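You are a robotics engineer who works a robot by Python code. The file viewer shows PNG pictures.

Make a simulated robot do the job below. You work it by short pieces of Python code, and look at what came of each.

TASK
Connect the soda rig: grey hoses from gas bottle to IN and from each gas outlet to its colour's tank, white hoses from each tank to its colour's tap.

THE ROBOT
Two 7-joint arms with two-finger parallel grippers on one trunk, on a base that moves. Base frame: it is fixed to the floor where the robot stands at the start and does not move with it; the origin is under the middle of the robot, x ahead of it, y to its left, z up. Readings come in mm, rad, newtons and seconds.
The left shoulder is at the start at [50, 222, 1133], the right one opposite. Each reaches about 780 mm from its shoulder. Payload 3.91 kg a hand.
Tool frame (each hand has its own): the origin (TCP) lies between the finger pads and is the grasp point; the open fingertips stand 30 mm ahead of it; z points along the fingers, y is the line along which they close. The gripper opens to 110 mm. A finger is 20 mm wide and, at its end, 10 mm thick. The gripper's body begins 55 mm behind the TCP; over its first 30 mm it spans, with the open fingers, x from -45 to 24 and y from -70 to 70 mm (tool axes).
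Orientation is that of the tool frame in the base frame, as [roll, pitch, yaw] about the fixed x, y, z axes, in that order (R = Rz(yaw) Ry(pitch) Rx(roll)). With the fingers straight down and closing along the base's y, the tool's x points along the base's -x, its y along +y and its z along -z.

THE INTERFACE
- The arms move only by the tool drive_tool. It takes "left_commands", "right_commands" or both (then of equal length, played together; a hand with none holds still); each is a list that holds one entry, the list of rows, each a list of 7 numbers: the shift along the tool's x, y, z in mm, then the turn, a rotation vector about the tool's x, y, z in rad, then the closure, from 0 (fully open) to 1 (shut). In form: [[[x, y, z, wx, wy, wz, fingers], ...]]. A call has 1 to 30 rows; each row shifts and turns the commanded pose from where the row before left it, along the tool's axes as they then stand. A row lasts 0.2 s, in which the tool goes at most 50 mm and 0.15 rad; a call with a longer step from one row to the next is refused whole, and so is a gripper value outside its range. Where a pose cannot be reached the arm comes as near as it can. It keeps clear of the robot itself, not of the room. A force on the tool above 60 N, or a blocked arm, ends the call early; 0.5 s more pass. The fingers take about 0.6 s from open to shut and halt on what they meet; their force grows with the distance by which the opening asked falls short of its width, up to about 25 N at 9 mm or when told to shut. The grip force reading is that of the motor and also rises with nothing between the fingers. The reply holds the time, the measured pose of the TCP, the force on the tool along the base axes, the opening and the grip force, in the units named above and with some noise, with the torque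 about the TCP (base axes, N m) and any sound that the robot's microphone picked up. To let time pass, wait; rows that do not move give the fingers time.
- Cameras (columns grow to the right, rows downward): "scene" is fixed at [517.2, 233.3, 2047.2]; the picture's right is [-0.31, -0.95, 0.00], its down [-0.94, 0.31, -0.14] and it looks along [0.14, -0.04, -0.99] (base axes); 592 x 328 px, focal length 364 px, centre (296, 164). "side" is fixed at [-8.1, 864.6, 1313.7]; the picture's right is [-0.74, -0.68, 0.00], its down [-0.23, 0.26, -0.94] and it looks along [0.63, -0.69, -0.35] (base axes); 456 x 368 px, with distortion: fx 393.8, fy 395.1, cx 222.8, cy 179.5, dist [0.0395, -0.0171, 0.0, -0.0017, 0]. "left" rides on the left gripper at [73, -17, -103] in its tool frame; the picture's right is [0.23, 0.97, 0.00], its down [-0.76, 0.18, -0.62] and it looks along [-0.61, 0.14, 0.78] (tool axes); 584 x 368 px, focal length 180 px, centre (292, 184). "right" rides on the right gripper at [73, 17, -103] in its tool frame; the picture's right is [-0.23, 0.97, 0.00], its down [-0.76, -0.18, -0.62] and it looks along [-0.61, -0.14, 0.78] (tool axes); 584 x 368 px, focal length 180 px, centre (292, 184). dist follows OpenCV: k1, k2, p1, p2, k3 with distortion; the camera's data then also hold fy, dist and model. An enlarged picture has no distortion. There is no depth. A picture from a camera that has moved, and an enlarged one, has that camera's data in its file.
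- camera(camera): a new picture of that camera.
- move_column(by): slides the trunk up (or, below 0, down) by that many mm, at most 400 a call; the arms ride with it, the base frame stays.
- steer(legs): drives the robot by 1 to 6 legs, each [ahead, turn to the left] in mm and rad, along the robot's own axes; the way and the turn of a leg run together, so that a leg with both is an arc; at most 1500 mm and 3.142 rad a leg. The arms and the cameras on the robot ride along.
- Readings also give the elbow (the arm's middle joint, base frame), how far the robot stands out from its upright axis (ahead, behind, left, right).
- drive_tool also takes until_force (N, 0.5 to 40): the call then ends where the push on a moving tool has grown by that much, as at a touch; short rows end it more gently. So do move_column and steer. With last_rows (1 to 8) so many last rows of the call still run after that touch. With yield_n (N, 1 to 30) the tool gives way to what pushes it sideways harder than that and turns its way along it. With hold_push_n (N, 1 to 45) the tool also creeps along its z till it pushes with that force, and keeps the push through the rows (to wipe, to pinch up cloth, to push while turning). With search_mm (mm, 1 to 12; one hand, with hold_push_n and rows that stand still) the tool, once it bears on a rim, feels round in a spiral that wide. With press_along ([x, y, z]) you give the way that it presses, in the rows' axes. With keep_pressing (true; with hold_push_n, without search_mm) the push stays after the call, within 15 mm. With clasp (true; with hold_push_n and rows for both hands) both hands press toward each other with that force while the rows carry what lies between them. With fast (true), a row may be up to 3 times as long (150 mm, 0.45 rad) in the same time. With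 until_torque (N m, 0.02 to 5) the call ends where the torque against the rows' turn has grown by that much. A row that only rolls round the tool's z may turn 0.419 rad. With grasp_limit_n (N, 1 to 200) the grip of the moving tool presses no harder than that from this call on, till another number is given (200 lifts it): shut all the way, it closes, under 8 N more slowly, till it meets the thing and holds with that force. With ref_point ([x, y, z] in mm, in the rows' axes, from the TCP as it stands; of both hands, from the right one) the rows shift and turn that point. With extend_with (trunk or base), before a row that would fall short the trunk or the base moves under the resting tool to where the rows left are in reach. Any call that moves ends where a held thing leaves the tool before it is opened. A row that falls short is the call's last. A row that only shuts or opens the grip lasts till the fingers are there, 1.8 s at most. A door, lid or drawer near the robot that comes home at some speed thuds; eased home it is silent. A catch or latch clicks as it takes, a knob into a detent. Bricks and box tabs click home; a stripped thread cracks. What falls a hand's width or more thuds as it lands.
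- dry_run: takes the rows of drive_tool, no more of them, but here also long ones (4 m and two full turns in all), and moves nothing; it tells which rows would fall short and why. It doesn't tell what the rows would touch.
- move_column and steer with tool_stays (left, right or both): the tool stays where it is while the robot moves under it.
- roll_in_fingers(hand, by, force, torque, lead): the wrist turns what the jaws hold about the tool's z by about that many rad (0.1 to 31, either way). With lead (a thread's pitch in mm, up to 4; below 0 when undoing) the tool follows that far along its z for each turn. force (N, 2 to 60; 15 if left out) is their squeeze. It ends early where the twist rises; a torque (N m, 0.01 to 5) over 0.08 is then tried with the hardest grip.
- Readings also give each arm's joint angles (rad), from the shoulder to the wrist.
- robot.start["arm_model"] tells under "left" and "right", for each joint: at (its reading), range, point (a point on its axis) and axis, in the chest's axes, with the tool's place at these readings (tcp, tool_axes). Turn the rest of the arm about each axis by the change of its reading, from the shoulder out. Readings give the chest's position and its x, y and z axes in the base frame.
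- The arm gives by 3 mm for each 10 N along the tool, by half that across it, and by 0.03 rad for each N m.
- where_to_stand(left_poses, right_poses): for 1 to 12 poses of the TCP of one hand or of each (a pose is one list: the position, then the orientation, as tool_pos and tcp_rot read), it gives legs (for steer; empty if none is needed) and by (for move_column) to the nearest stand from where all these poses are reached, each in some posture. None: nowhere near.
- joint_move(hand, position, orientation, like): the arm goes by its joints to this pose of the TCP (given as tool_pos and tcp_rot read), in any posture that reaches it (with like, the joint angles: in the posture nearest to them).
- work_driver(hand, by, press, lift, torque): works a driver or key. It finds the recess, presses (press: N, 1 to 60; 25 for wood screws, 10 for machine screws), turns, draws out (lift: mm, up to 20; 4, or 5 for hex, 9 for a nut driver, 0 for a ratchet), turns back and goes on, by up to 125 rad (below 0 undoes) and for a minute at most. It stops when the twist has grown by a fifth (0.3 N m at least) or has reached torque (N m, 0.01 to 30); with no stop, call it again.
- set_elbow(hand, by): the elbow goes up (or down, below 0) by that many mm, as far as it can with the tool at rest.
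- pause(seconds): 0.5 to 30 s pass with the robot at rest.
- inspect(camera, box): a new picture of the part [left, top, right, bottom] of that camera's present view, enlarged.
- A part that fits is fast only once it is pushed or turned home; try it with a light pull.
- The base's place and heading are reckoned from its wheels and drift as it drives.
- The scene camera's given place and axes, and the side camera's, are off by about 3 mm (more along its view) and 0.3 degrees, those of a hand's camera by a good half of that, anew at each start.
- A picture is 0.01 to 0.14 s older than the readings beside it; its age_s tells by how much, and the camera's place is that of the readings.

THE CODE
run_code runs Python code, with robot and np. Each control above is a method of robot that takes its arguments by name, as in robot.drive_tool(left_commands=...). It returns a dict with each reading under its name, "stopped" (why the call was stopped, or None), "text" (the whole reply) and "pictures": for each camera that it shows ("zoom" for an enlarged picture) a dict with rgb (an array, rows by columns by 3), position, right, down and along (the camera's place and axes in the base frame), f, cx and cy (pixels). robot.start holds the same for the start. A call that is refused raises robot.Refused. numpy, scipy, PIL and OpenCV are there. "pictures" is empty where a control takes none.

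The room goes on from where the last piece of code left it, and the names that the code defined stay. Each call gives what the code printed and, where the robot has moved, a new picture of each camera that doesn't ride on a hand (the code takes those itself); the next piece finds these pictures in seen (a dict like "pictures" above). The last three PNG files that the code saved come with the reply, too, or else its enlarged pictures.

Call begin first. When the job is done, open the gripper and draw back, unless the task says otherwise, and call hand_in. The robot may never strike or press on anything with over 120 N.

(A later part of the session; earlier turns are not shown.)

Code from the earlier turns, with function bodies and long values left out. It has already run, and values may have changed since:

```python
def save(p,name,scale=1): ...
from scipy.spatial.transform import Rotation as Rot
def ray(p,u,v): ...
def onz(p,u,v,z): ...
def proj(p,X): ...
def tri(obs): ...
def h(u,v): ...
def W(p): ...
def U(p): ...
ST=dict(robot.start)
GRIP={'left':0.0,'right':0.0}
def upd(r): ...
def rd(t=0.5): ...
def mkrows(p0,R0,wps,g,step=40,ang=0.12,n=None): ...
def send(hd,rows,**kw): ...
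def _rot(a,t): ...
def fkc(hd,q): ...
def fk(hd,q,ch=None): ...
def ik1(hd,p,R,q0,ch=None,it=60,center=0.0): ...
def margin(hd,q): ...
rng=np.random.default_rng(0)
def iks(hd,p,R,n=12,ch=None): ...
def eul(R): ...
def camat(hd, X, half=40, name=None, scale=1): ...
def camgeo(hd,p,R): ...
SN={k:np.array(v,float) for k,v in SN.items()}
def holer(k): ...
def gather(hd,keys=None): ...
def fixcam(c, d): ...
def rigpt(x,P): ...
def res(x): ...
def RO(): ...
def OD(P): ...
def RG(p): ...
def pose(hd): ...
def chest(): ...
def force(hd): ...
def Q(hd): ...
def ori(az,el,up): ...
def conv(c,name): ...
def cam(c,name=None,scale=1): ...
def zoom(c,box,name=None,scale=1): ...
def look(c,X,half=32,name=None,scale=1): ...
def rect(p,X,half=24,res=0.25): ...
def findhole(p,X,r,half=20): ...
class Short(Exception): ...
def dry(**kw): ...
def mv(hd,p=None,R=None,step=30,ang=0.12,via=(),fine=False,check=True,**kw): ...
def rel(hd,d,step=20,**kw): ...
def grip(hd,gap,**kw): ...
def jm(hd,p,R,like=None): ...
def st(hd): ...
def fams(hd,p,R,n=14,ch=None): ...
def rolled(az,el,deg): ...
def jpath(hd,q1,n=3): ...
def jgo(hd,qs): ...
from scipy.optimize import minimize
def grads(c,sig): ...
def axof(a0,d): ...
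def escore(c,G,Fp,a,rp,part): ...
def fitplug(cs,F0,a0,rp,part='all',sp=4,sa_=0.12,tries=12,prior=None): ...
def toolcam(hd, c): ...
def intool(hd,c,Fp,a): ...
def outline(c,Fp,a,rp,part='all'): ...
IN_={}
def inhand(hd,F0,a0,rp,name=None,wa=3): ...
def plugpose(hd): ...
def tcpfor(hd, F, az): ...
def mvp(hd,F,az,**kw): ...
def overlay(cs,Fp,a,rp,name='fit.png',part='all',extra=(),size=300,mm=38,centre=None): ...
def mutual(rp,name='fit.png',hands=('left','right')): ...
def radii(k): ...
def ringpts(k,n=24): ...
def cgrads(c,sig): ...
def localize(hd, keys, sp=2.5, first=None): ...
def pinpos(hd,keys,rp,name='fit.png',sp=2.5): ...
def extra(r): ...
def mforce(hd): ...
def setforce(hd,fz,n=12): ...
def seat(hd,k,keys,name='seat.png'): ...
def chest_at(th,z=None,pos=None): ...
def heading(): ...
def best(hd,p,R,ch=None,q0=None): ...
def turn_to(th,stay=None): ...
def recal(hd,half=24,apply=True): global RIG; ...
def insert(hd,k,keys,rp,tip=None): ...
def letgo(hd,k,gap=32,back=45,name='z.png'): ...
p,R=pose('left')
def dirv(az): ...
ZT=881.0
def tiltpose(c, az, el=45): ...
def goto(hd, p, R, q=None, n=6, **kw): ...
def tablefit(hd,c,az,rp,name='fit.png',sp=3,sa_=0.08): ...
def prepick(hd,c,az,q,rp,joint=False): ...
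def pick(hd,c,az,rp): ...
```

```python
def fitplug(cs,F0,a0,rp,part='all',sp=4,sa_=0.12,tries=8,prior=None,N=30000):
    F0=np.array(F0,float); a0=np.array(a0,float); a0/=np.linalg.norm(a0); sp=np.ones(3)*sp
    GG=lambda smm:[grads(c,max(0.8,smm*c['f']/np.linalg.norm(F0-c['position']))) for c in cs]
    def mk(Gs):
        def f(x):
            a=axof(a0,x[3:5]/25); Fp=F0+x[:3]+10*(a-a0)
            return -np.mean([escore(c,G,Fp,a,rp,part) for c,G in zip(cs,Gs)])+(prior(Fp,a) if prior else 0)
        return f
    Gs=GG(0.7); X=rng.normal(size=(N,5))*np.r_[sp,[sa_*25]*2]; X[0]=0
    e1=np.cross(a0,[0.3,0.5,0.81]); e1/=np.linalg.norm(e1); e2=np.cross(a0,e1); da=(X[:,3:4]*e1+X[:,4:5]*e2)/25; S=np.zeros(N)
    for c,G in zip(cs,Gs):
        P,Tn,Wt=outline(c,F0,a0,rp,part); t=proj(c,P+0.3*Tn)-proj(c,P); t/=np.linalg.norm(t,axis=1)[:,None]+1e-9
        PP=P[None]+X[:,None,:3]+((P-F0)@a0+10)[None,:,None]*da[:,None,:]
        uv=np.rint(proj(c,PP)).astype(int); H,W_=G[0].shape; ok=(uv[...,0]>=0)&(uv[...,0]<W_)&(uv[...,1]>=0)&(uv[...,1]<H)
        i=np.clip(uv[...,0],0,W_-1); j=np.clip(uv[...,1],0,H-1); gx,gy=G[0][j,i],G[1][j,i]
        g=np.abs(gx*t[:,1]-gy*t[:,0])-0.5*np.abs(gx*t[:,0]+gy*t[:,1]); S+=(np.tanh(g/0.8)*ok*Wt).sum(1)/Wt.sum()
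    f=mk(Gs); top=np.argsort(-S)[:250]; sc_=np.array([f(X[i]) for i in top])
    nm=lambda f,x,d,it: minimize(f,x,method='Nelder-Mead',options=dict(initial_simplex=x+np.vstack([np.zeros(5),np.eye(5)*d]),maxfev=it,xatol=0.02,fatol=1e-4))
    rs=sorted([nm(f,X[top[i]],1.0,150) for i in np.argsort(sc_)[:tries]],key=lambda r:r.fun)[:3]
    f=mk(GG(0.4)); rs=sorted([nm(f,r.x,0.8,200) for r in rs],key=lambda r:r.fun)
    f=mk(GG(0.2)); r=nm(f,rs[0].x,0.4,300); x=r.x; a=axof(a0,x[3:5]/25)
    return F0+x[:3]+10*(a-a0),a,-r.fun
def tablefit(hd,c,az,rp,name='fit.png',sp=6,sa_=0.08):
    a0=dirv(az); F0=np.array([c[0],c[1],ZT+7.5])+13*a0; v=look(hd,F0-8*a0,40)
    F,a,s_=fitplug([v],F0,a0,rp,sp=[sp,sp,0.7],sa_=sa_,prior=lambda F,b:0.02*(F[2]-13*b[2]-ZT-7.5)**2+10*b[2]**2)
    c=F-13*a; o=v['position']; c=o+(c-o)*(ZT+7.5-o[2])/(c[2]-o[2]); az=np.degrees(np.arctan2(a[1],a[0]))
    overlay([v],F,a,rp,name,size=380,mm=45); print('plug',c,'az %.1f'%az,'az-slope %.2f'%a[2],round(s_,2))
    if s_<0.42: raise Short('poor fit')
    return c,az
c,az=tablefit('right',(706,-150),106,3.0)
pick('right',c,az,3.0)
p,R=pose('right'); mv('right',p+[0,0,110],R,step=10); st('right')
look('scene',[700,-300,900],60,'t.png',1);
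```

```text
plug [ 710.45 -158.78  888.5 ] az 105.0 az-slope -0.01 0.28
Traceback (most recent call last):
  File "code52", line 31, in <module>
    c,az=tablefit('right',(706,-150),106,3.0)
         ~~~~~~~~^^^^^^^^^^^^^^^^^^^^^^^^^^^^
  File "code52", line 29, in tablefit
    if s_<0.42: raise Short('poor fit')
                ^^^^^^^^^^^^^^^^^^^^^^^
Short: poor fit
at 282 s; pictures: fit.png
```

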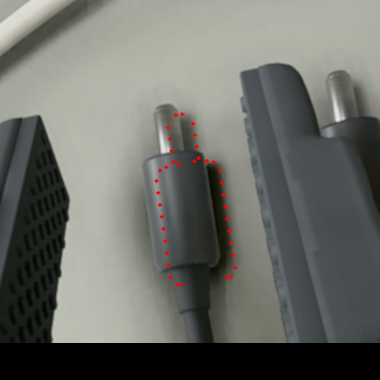

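```python
a0=dirv(105); F0=np.array([710.45,-158.8,888.5])+13*a0; v=look('right',F0-8*a0,40)
for smm in(0.7,0.2):
    G=grads(v,max(0.8,smm*v['f']/np.linalg.norm(F0-v['position'])))
    print(smm,[ (dl,round(max(escore(v,G,F0+dl*dirv(195)+da*a0,a0,3.0,'all') for da in np.arange(-2,6,0.5)),2)) for dl in np.arange(-1,5,0.5).tolist()])
print(fitplug([v],F0+3.3*dirv(195)+2.7*a0,a0,3.0,sp=0.5,sa_=0.01))
print(fitplug([v],F0,a0,3.0,sp=5,sa_=0.05),v['position'])
```

```text
0.7 [(-1.0, 0.45), (-0.5, 0.51), (0.0, 0.49), (0.5, 0.45), (1.0, 0.48), (1.5, 0.42), (2.0, 0.24), (2.5, 0.42), (3.0, 0.48), (3.5, 0.36), (4.0, 0.2), (4.5, 0.17)]
0.2 [(-1.0, 0.17), (-0.5, 0.22), (0.0, 0.28), (0.5, 0.24), (1.0, 0.24), (1.5, 0.22), (2.0, 0.21), (2.5, 0.31), (3.0, 0.48), (3.5, 0.25), (4.0, 0.17), (4.5, 0.1)]
(array([ 703.44, -144.17,  888.88]), array([-0.26,  0.97, -0.02]), np.float64(0.49248163985432414))
(array([ 705.33, -143.32,  878.02]), array([-0.28,  0.9 , -0.32]), np.float64(0.33534011735250424)) [ 732.72 -184.46 1070.  ]
at 282 s; pictures: 526_zoom.png
```

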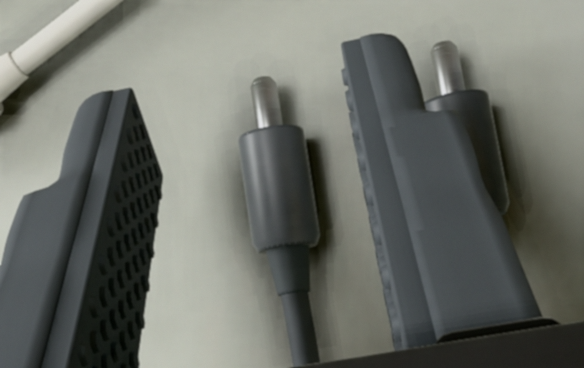

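```python
def fitplug(cs,F0,a0,rp,part='all',sp=4,sa_=0.12,tries=8,prior=None,N=40000):
    F0=np.array(F0,float); a0=np.array(a0,float); a0/=np.linalg.norm(a0); sp=np.ones(3)*sp
    GG=lambda smm:[grads(c,max(0.8,smm*c['f']/np.linalg.norm(F0-c['position']))) for c in cs]
    def mk(Gs):
        def f(x):
            a=axof(a0,x[3:5]/25); Fp=F0+x[:3]+10*(a-a0)
            return -np.mean([escore(c,G,Fp,a,rp,part) for c,G in zip(cs,Gs)])+(prior(Fp,a) if prior else 0)
        return f
    e1=np.cross(a0,[0.3,0.5,0.81]); e1/=np.linalg.norm(e1); e2=np.cross(a0,e1)
    def batch(X,Gs):
        da=(X[:,3:4]*e1+X[:,4:5]*e2)/25; S=np.zeros(len(X))
        for c,G in zip(cs,Gs):
            P,Tn,Wt=outline(c,F0,a0,rp,part); t=proj(c,P+0.3*Tn)-proj(c,P); t/=np.linalg.norm(t,axis=1)[:,None]+1e-9
            PP=P[None]+X[:,None,:3]+((P-F0)@a0+10)[None,:,None]*da[:,None,:]
            uv=np.rint(proj(c,PP)).astype(int); H,W_=G[0].shape; ok=(uv[...,0]>=0)&(uv[...,0]<W_)&(uv[...,1]>=0)&(uv[...,1]<H)
            i=np.clip(uv[...,0],0,W_-1); j=np.clip(uv[...,1],0,H-1); gx,gy=G[0][j,i],G[1][j,i]
            g=np.abs(gx*t[:,1]-gy*t[:,0])-0.5*np.abs(gx*t[:,0]+gy*t[:,1]); S+=(np.tanh(g/0.8)*ok*Wt).sum(1)/Wt.sum()
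        return S
    G7,G4,G2=GG(0.7),GG(0.35),GG(0.2); sg=np.r_[sp,[sa_*25]*2]
    X=rng.normal(size=(N,5))*sg; X[0]=0; X=X[np.argsort(-batch(X,G7))[:1500]]
    for G,j,keep in((G4,0.6,600),(G2,0.3,200)):
        X=np.repeat(X,15,0); X+=rng.normal(size=X.shape)*np.minimum(j,sg*0.5); X=X[np.argsort(-batch(X,G))[:keep]]
    f=mk(G4); f2=mk(G2); sc_=np.array([f2(x) for x in X]); picks=[]
    for i in np.argsort(sc_):
        if all(np.linalg.norm(X[i]-o)>1.2 for o in picks): picks.append(X[i])
        if len(picks)>=tries: break
    nm=lambda f,x,d,it: minimize(f,x,method='Nelder-Mead',options=dict(initial_simplex=x+np.vstack([np.zeros(5),np.eye(5)*d]),maxfev=it,xatol=0.02,fatol=1e-4))
    rs=sorted([nm(f2,nm(f,x,0.6,120).x,0.4,120) for x in picks],key=lambda r:r.fun)
    r=nm(f2,rs[0].x,0.4,250); x=r.x; a=axof(a0,x[3:5]/25)
    return F0+x[:3]+10*(a-a0),a,-r.fun
c,az=tablefit('right',(706,-150),106,3.0)
pick('right',c,az,3.0)
p,R=pose('right'); mv('right',p+[0,0,110],R,step=10); st('right')
look('scene',[700,-300,900],60,'t.png',1);
```

```text
plug [ 706.78 -156.61  888.5 ] az 104.8 az-slope -0.00 0.48
plug [ 705.57 -154.8   888.5 ] az 104.7 az-slope -0.00 0.53
corner z 880.6 True
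gap 13.5 25.4
right [ 711.43 -174.98 1045.37] az 104.6 el 44.7 xz 0.71 q [ 1.69  0.83 -1.81  1.37  2.48 -1.29  1.66] gap 13.5 F [-0.03 -0.82  0.9 ]
at 292 s; pictures: scene, side, fit.png, f2.png, t.png
```

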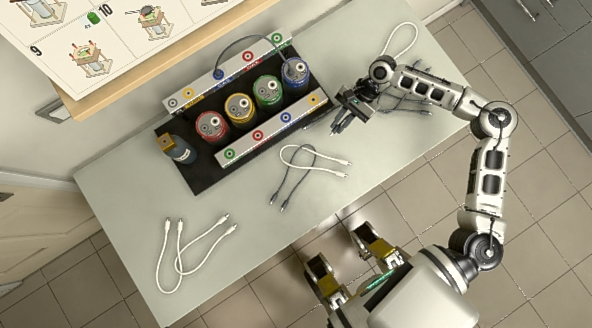

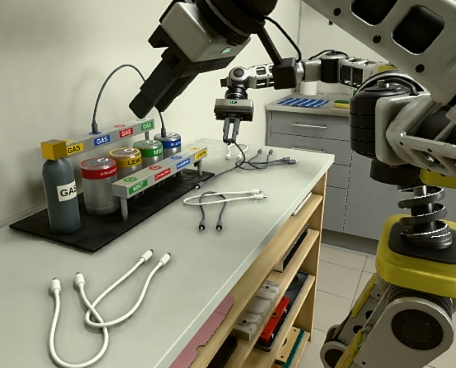

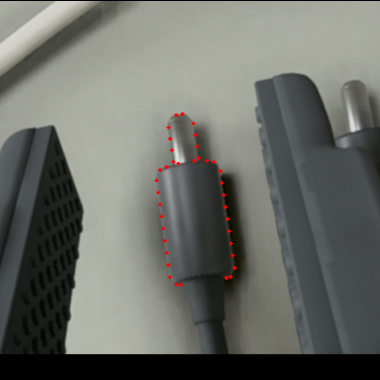

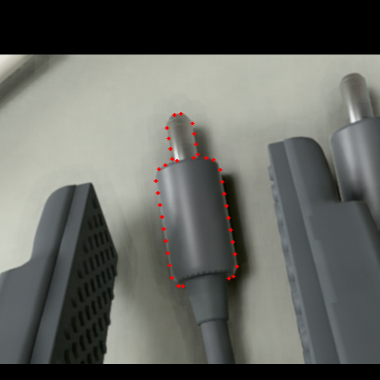

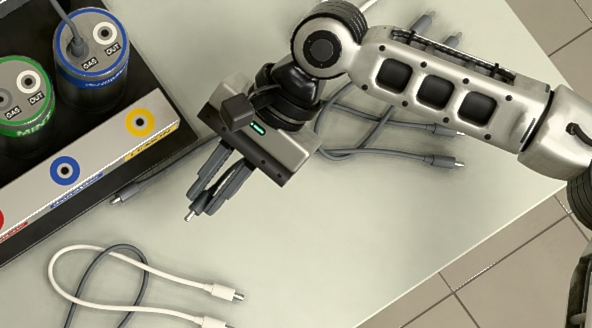

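```python
mv('right',[700,-270,1150],ori(80,45,True),step=8,ang=0.04); st('right')
look('side',[700,-280,980],65,'s1.png',1)
mv('right',[700,-290,1260],ori(65,38,True),step=8,ang=0.04); st('right')
look('side',[700,-280,1020],75,'s2.png',2)
```

```text
right [ 698.78 -270.26 1150.07] az 79.9 el 45.1 xz 0.71 q [ 2.    1.15 -1.84  1.53  2.42 -1.29  2.06] gap 13.5 F [ 0.34  0.84 -1.1 ]
right [ 700.41 -288.29 1259.57] az 64.6 el 38.3 xz 0.79 q [ 2.19  1.19 -1.77  1.51  2.4  -1.29  2.38] gap 13.5 F [-0.77 -1.24  0.5 ]
at 299 s; pictures: scene, side, s1.png, s2.png
```

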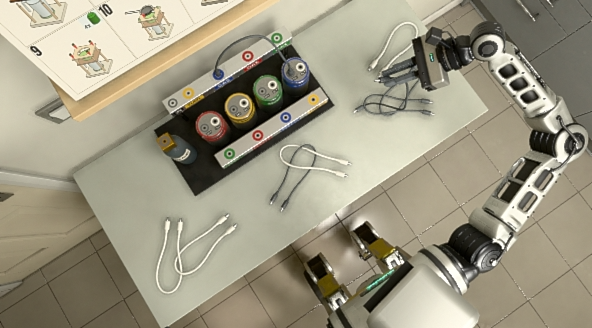

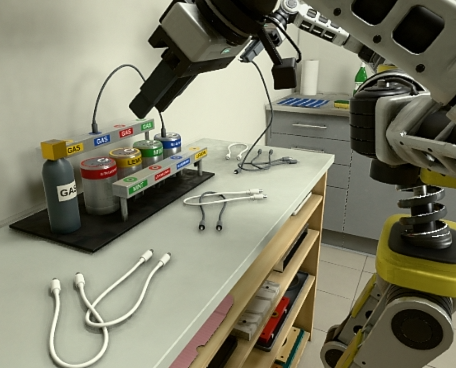

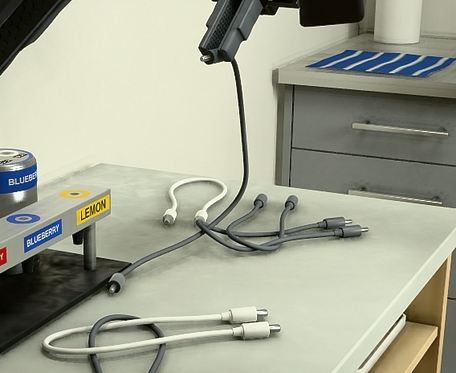

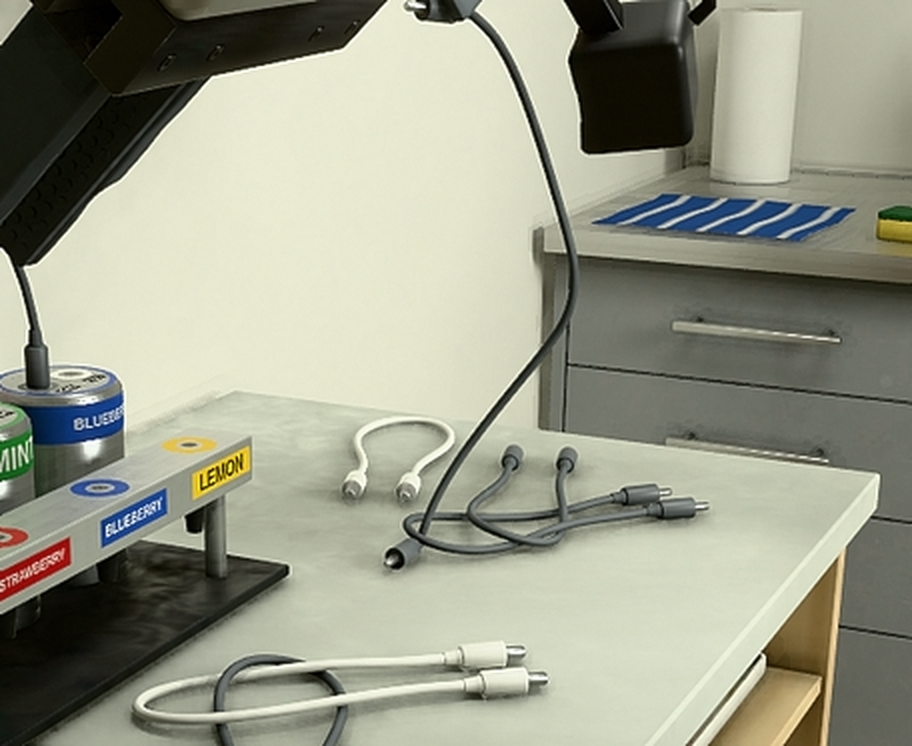

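```python
mv('right',[700,-330,1310],ori(65,32,True),step=5,ang=0.03); st('right')
look('side',[700,-280,950],45,'s1.png',1)
mv('right',[700,-330,1380],ori(65,25,True),step=5,ang=0.03); st('right')
look('side',[700,-280,980],55,'s2.png',1)
```

```text
right [ 699.2  -329.84 1309.67] az 64.9 el 31.7 xz 0.85 q [ 2.2   1.19 -1.69  1.31  2.49 -1.42  2.31] gap 13.5 F [ 0.12  0.07 -0.4 ]
right [ 698.76 -329.2  1379.77] az 65.0 el 25.4 xz 0.90 q [ 2.28  1.08 -1.66  1.13  2.58 -1.48  2.33] gap 13.5 F [-0.34 -0.11  0.  ]
at 308 s; pictures: scene, side, s1.png, s2.png
```

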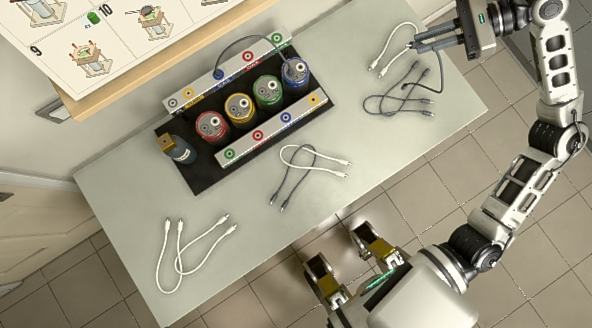

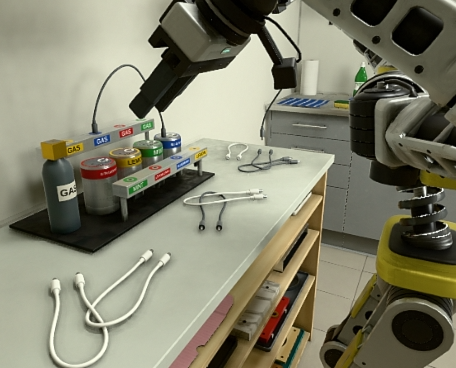

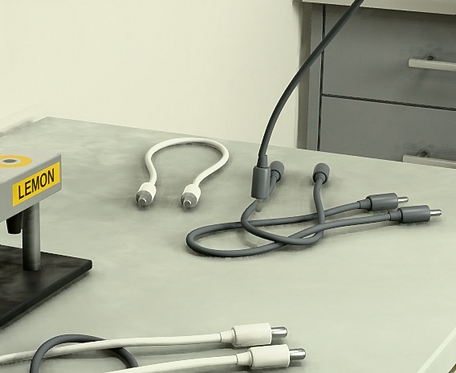

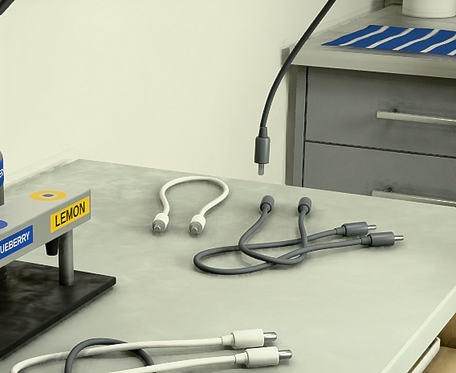

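```python
via=[([690,-280,1370],rolled(45,22,-80)),([680,-200,1350],rolled(20,18,-150)),([680,-170,1340],rolled(5,18,-185)),([700,-140,1320],rolled(-5,30,-205))]
mv('right',[740,-80,1300],ori(-15,40,False),via=via,step=12,ang=0.07); rd(2); st('right')
mv('left',[660,170,1100],ori(-25,45,False)); st('left'); grip('left',50)
A=look('scene',[760,10,1060],40,'t.png',1); B=cam('left','l.png',1)
```

```text
right [ 742.32  -79.49 1303.57] az -15.2 el 40.1 xz -0.76 q [ 2.37  0.33 -1.8   1.58  1.45 -1.51  1.44] gap 13.5 F [1.07 0.11 0.3 ]
left [ 661.41  171.2  1099.57] az -24.5 el 45.1 xz -0.71 q [ 1.13  1.06 -0.88  2.34  1.08 -1.36  0.74] gap 32.1 F [-0.34 -0.11  0.3 ]
at 329 s; pictures: scene, side, t.png, l.png
```

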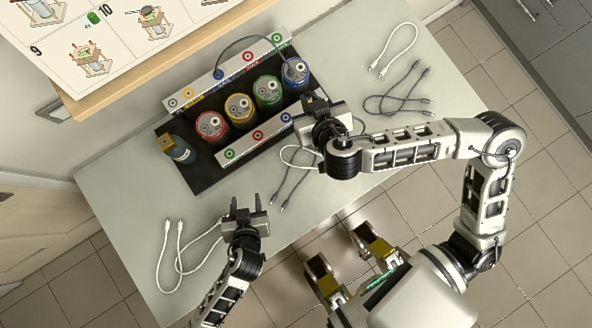

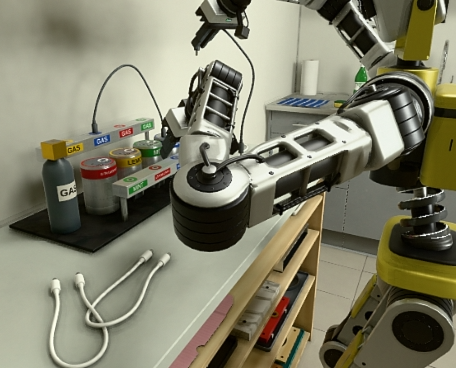

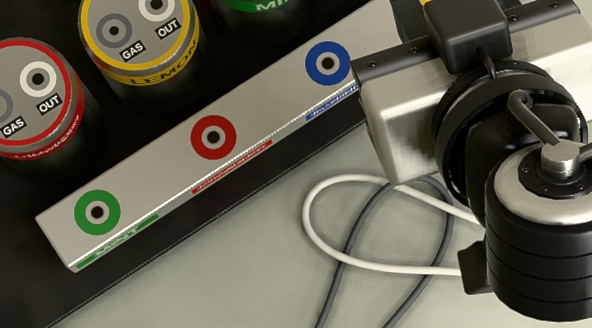

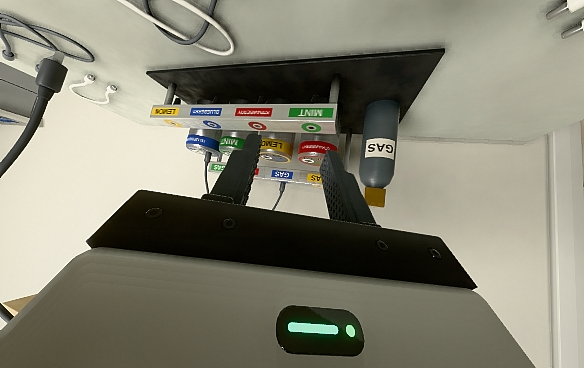

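```python
p,R=pose('right'); look('side',p+[-40,0,-40],50,'s.png',2); look('scene',p,30,'t.png',1); look('right',p,80,'r.png',1);
```

```text
at 329 s; pictures: s.png, t.png, r.png
```

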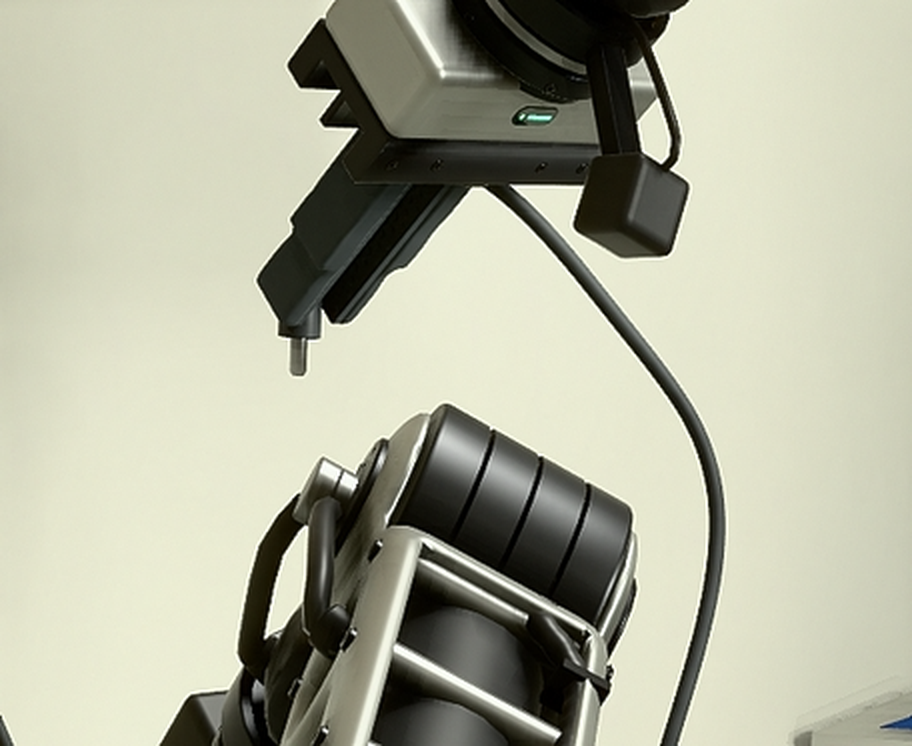

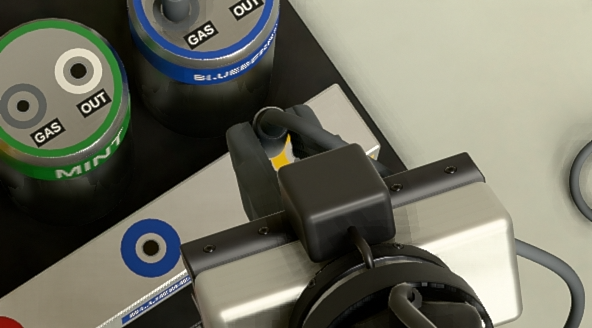

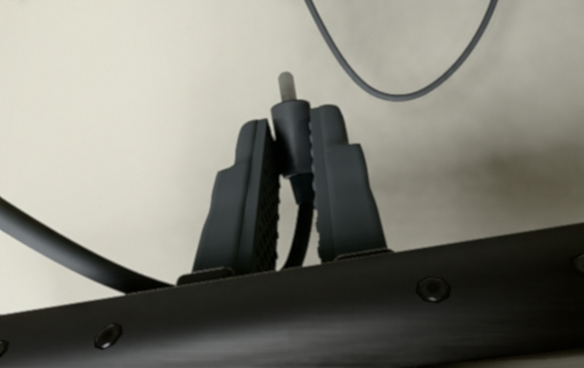

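```python
mv('left',[640,260,1120],ori(-20,45,False))
print(best('right',[600,-200,1280],ori(0,88,False)))
r=upd(robot.move_column(by=40)); print(chest()[0])
mv('right',[620,-200,1285],ori(0,88,False),via=[([680,-170,1300],ori(0,60,False))],step=12,ang=0.07); rd(2); st('right')
p,R=pose('right'); look('side',p+[0,0,-120],90,'s.png',1); look('scene',p,50,'t.png',1); look('right',p,120,'r.png',1);
```

```text
[ 2.37  0.75 -1.68  1.66  2.18 -1.93  0.98]
[ 226.15    1.7  1227.17]
right [ 620.04 -199.83 1284.87] az 6.6 el 87.7 xz -0.04 q [ 2.3   0.77 -1.71  1.7   2.11 -1.84  0.96] gap 13.5 F [ 0.27  0.23 -1.4 ]
at 340 s; pictures: scene, side, s.png, t.png, r.png
```

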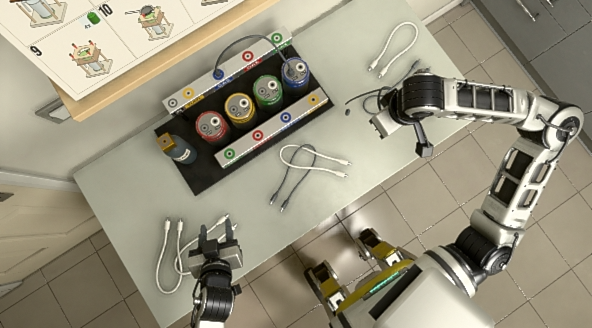

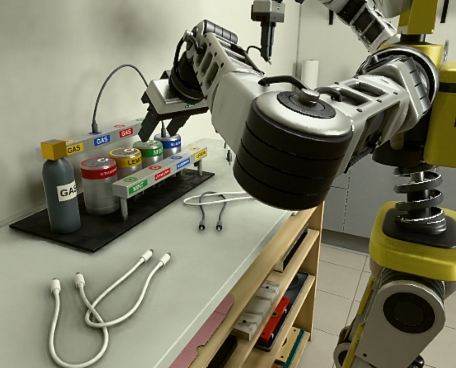

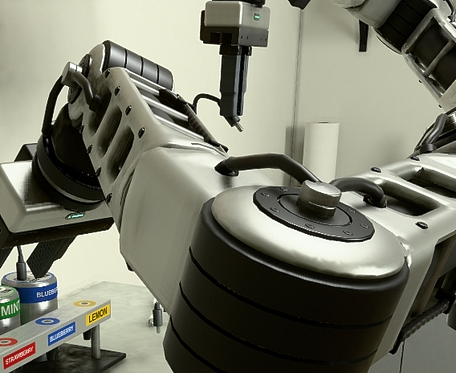

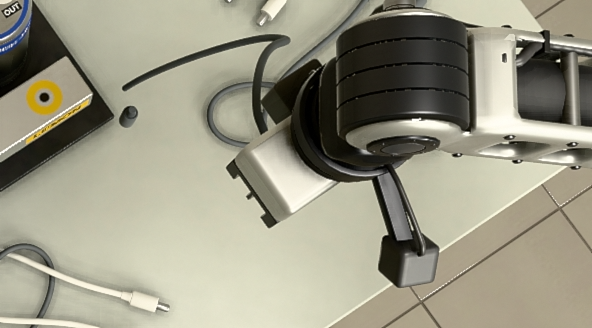

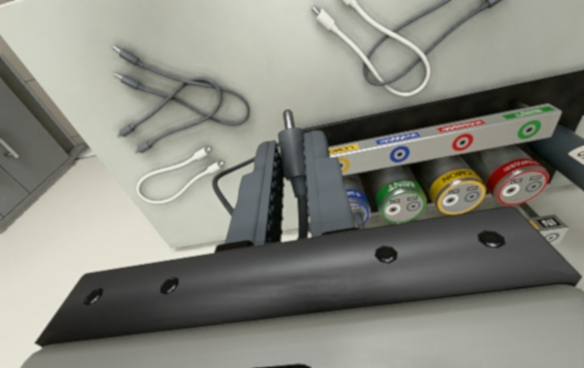

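```python
via=[([650,-170,1300],rolled(0,72,-205)),([700,-130,1310],rolled(-8,52,-205))]
mv('right',[740,-80,1300],ori(-15,43,False),via=via,step=12,ang=0.06); rd(2); st('right')
mv('left',[660,150,1100],ori(-25,45,False)); st('left')
A=look('scene',[760,10,1060],40,'t.png',1); B=cam('left','l.png',1)
```

```text
right [ 739.02  -80.53 1298.47] az -14.8 el 43.1 xz -0.73 q [ 2.27  0.37 -1.77  1.67  1.41 -1.52  1.5 ] gap 13.5 F [-0.44 -0.08 -0.1 ]
left [ 658.63  149.33 1098.97] az -25.3 el 45.2 xz -0.70 q [ 1.03  1.   -0.96  2.36  0.91 -1.32  0.81] gap 50.3 F [ 0.45 -0.23 -0.5 ]
at 355 s; pictures: scene, side, t.png, l.png
```

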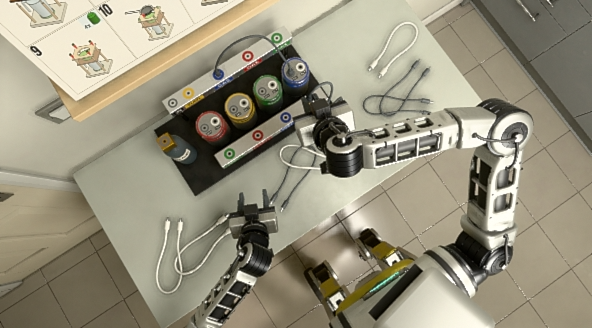

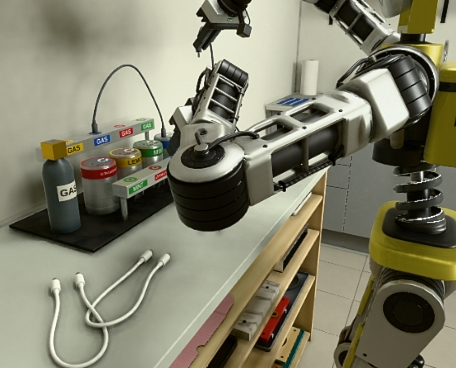

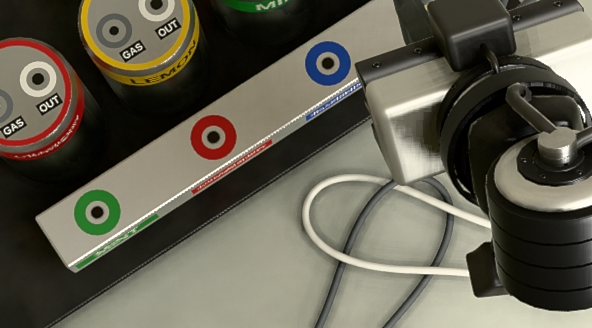

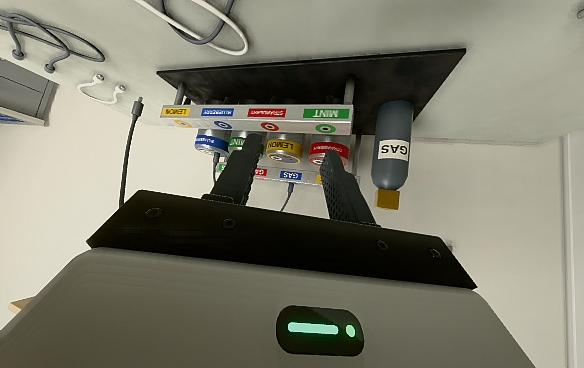

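```python
Rt=rolled(0,72,-200)
mv('right',[660,-110,1320],Rt,step=12,ang=0.06); rd(3); st('right')
A=look('scene',[740,-50,1060],40,'t.png',2); B=cam('left','l.png',1)
```

```text
right [ 659.05 -108.73 1323.37] az 0.4 el 72.3 xz -0.29 q [ 2.27  0.51 -1.57  1.58  1.92 -1.75  0.75] gap 13.5 F [ 0.8  -0.12 -0.3 ]
at 362 s; pictures: scene, side, t.png, l.png
```

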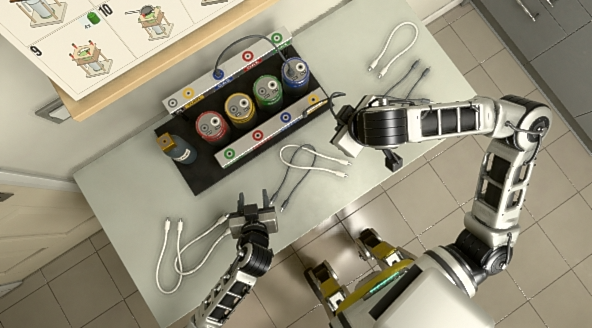

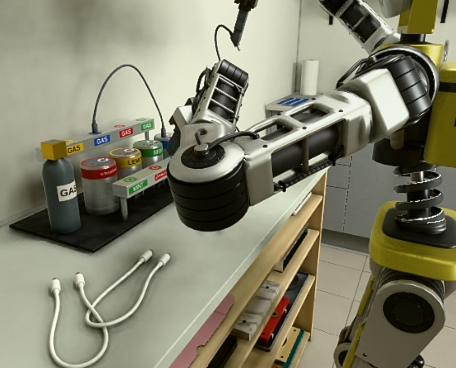

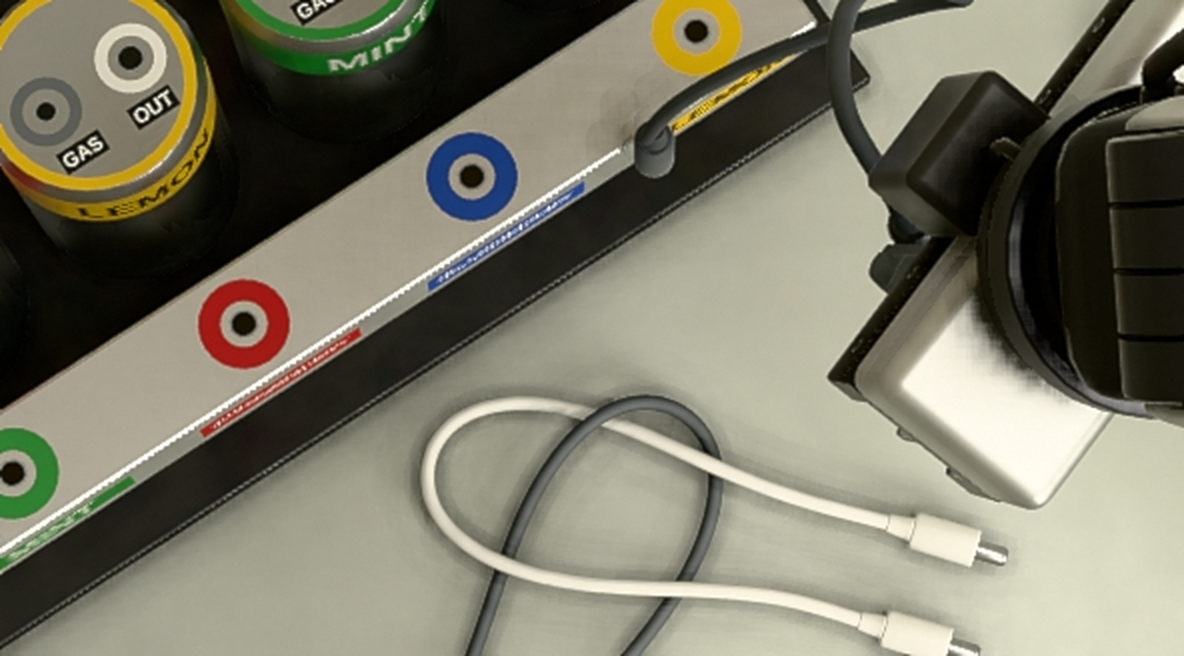

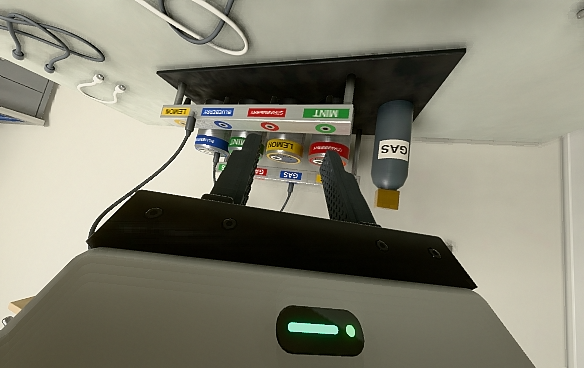

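```python
def lean(az,phi,el=45): return Rot.from_rotvec(-np.radians(phi)*dirv(az)).as_matrix()@ori(az,el,False)
via=[([640,-130,1340],rolled(10,80,-215))]
mv('right',[720,-90,1360],lean(-15,55),via=via,step=10,ang=0.05); rd(3); st('right')
A=look('scene',[740,-30,1060],45,'t.png',1); B=cam('left','l.png',1)
```

```text
right [ 721.2   -89.81 1356.77] az -54.4 el 23.8 xz -0.40 q [ 2.49 -0.05 -2.1   1.33  1.53 -1.88  0.77] gap 13.5 F [ 0.5  -1.18 -1.3 ]
at 380 s; pictures: scene, side, t.png, l.png
```

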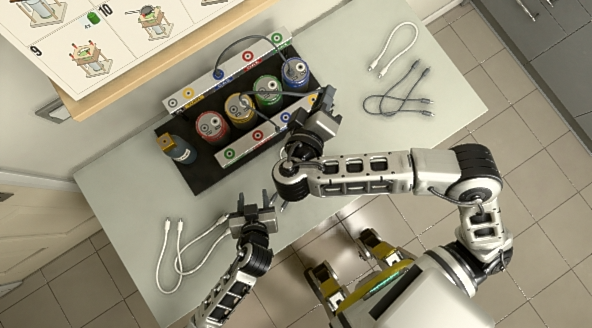

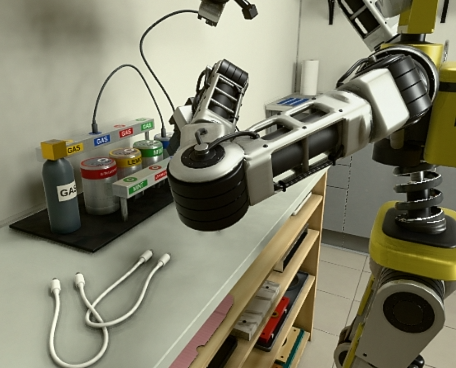

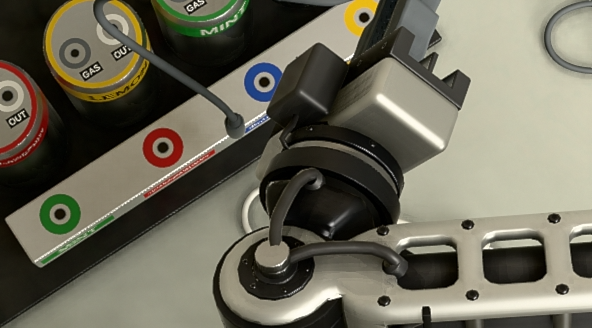

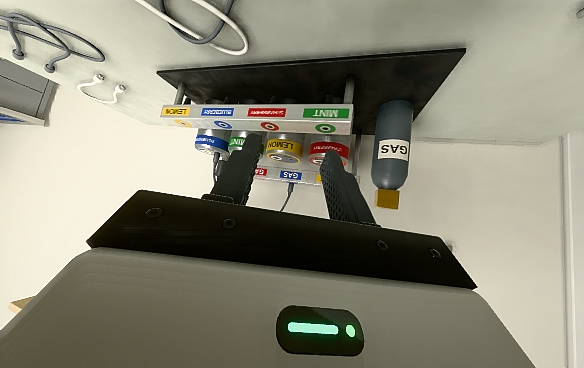

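```python
DOWN=np.array([0,0,-1.])
def hangfit(hd,X,az,rp,el=45,scene=True):
    R=ori(az,el,False); s=1 if hd=='left' else -1
    mv(hd,X-R@[0,0,20]-60*dirv(az)+35*s*dirv(az+90),R,step=20); rd(1); v1=look(hd,X,36)
    mv(hd,X-R@[0,0,20]-50*dirv(az)-25*s*dirv(az+90),R,step=20); rd(1); v2=look(hd,X,36)
    cs=[v1,v2]+([look('scene',X,28)] if scene else [])
    F,a,s_=fitplug(cs,X+13*DOWN,DOWN,rp,sp=3,sa_=0.06,prior=lambda F,b:0.5*np.sum((b-DOWN)**2)); print('hang',F,a,round(s_,2))
    overlay(cs,F,a,rp,'f1.png',size=260)
    if s_<0.38: raise Short('poor fit')
    return F,a
def hangin(hd,F,a,az,rp,el=45):
    R=ori(az,el,False); R=Rot.from_rotvec(np.cross(DOWN,a)).as_matrix()@R; tgt=F-5.5*a-R@[10,0,30]+1.5*dirv(az)
    grip(hd,50); mv(hd,tgt,R,via=[(tgt-45*dirv(az),R)],step=10,fine=True); rd(1)
    v=look(hd,F-10*a,40); d=F-v['position']; d/=np.linalg.norm(d)
    F3,a3,s_=fitplug([v],F,a,rp,sp=2,sa_=0.02,prior=lambda G,b:10*np.sum((b-a)**2)+0.004*(d@(G-F))**2)
    Ft,at=intool(hd,v,F3,a3); print('in',F3-F,Ft,at,round(s_,2),'clear %.1f'%((Ft-[10,0,30])@at)); IN_[hd]=(Ft*[1,0,1],at*[1,0,1]/np.linalg.norm(at*[1,0,1]))
    overlay([v],F3,a3,rp,'f2.png',size=330)
    return F3,a3,Ft,at,s_
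def hangclose(hd,Ft,at):
    p,R=pose(hd); cl=(Ft-[10,0,30])@at; d=R@(np.array([0,Ft[1]-13*at[1],0])+at*(cl-5.5))
    if np.linalg.norm(d)>9: raise Short('plug moved')
    if np.linalg.norm(d)>0.7: rel(hd,d); IN_[hd]=(IN_[hd][0]-(R.T@d)*[1,0,1],IN_[hd][1])
    g=grip(hd,0); print('gap',g)
    if not 11<g<16: raise Short('bad grip')
X,e=tri([(A,235,125),(B,221,165)]); print(X,e)
F,a=hangfit('left',X,-35,3.0)
F3,a3,Ft,at,s_=hangin('left',F,a,-35,3.0)
```

```text
[ 785.36   -9.7  1074.43] [3.4, 3.4]
hang [ 788.7    -7.39 1053.32] [ 0.01  0.01 -1.  ] 0.38
Traceback (most recent call last):
  File "code63", line 27, in <module>
    F,a=hangfit('left',X,-35,3.0)
        ~~~~~~~^^^^^^^^^^^^^^^^^^
  File "code63", line 10, in hangfit
    if s_<0.38: raise Short('poor fit')
                ^^^^^^^^^^^^^^^^^^^^^^^
Short: poor fit
at 392 s; pictures: scene, side, f1.png
```

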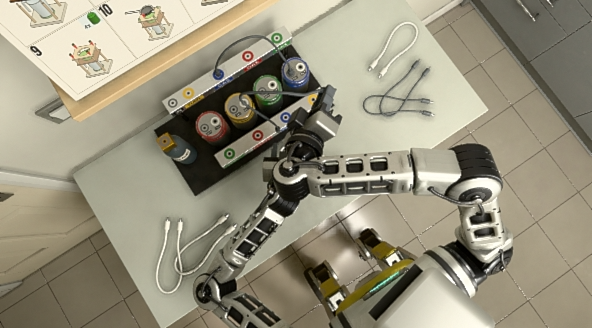

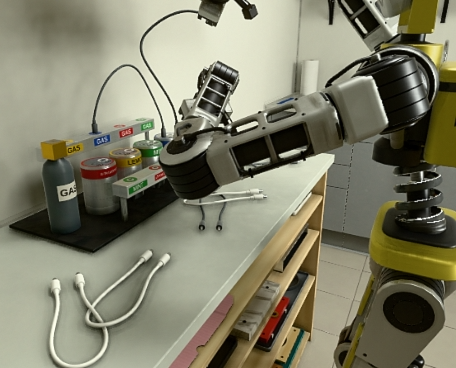

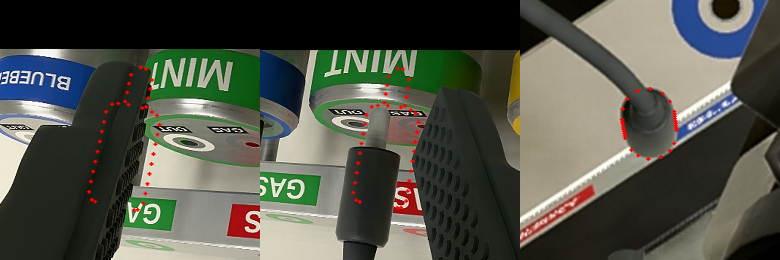

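```python
def hangfit(hd,X,az,rp,el=45,scene=True,sp=5):
    R=ori(az,el,False); s=1 if hd=='left' else -1; grip(hd,110)
    mv(hd,X-R@[0,0,20]-60*dirv(az)+30*s*dirv(az+90),R,step=20); rd(1); v1=look(hd,X,40)
    mv(hd,X-R@[0,0,20]-50*dirv(az)-30*s*dirv(az+90),R,step=20); rd(1); v2=look(hd,X,40)
    cs=[v1,v2]+([look('scene',X,28)] if scene else [])
    pr=lambda F,b:0.5*np.sum((b-DOWN)**2)
    fs=[fitplug([v],X+13*DOWN,DOWN,rp,sp=sp,sa_=0.05,prior=pr,tries=4) for v in(v1,v2)]
    X2,e=tri([(v,*proj(v,f[0])) for v,f in zip((v1,v2),fs)]); print('singles',[round(f[2],2) for f in fs],X2,e)
    if max(e)>2.5 or np.linalg.norm(X2-X)>35: X2=X+13*DOWN
    F,a,s_=fitplug(cs,X2,DOWN,rp,sp=2,sa_=0.05,prior=pr); print('hang',F,a,round(s_,2))
    overlay(cs,F,a,rp,'f1.png',size=260)
    if s_<0.4: raise Short('poor fit')
    return F,a
grip('left',110); mv('left',[730,70,1130],ori(-20,55,False)); recal('left')
F,a=hangfit('left',np.array([787,-9,1077.]),-35,3.0)
F3,a3,Ft,at,s_=hangin('left',F,a,-35,3.0)
```

```text
recal left [ 0.56 -5.32 -0.56] yaw -0.32 deg ['Ro', 'Yg', 'Yo', 'Gg', 'tG', 'tR', 'tB', 'tY'] med res 0.05 max 0.14
singles [np.float64(0.82), np.float64(0.72)] [ 784.37   -5.14 1066.04] [0.3, 0.3]
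hang [ 786.13   -6.55 1065.22] [ 0.02 -0.01 -1.  ] 0.59
in [-0.32  0.24 -0.43] [15.89 -0.14 33.29] [0.73 0.   0.69] 0.78 clear 6.5
at 424 s; pictures: scene, side, f1.png, f2.png
```

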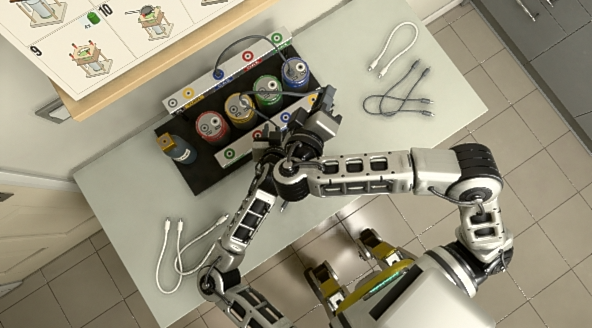

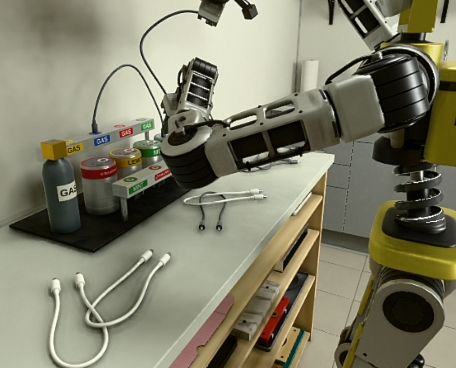

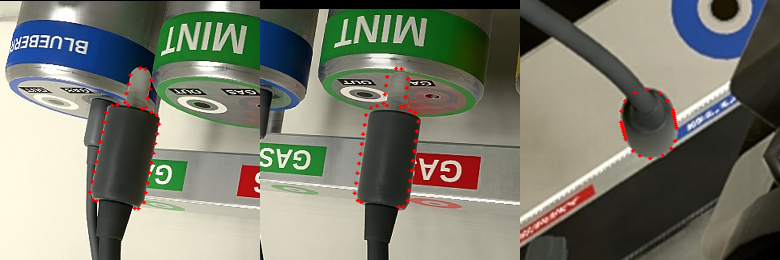

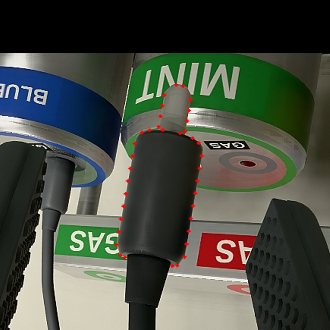

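```python
hangclose('left',Ft,at)
mvp('left',[770,80,1090],-40,step=12)
mvp('right',[770,-80,1090],40,via=[([750,-90,1290],lean(0,20))],step=15,ang=0.08); rd(1); st('left'); st('right')
mutual(3.0)
look('scene',[770,0,1150],45,'t.png',1);
for th in(0,10,20):
    print(th,'bottle L',best('left',*tcpfor('left',SN['bottle']+[0,0,50],10),chest_at(th)),'hold R',best('right',*tcpfor('right',[800,60,1150],35),chest_at(th)))
for th in(35,42,50):
    print(th,[best('right',*tcpfor('right',SN['IN']+[0,0,50],az),chest_at(th)) for az in(15,30)])
```

```text
gap 13.7
left [ 758.54   88.75 1122.57] az -40.1 el 43.8 xz -0.72 q [ 1.18  0.68 -0.98  1.86  1.09 -1.2   0.34] gap 13.7 F [-0.17  0.15  0.  ]
right [ 754.42  -91.97 1124.57] az 39.9 el 44.9 xz -0.71 q [ 1.98  0.75 -2.    1.87  1.42 -0.64  0.56] gap 13.5 F [-0.02  0.32 -1.3 ]
left in hand [15.74 -0.46 30.85] [ 0.73 -0.    0.68] angle 42.9 0.69 0.72 clear 4.8 dis [-0.18 -0.52  2.7 ]
right in hand [ 7.78 -0.12 38.24] [ 0.72 -0.02  0.7 ] angle 44.3 0.87 0.49 clear 4.2 dis [-0.02  0.07 -2.57]
0 bottle L [ 1.47  0.57 -1.09  1.21  0.78 -1.31  0.72] hold R [ 1.56  0.29 -1.28  1.55  1.09 -1.2   0.66]
10 bottle L [ 1.51  0.24 -1.09  0.91  0.77 -1.21  0.61] hold R [ 1.55  0.55 -1.26  1.74  1.07 -1.26  0.77]
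20 bottle L [ 1.61 -0.17 -1.01  0.38  0.78 -1.02  0.37] hold R [ 1.53  0.81 -1.24  1.92  1.07 -1.32  0.85]
35 [array([ 1.47,  0.33, -1.04,  0.68,  0.65, -1.15,  0.67]), array([ 1.44,  0.43, -0.98,  0.75,  0.85, -1.07,  0.34])]
42 [array([ 1.42,  0.6 , -1.06,  0.95,  0.68, -1.23,  0.77]), array([ 1.39,  0.68, -1.  ,  0.99,  0.87, -1.12,  0.45])]
50 [array([ 1.37,  0.87, -1.06,  1.17,  0.73, -1.28,  0.85]), array([ 1.33,  0.96, -1.  ,  1.19,  0.92, -1.15,  0.54])]
at 438 s; pictures: scene, side, fit.png, t.png
```

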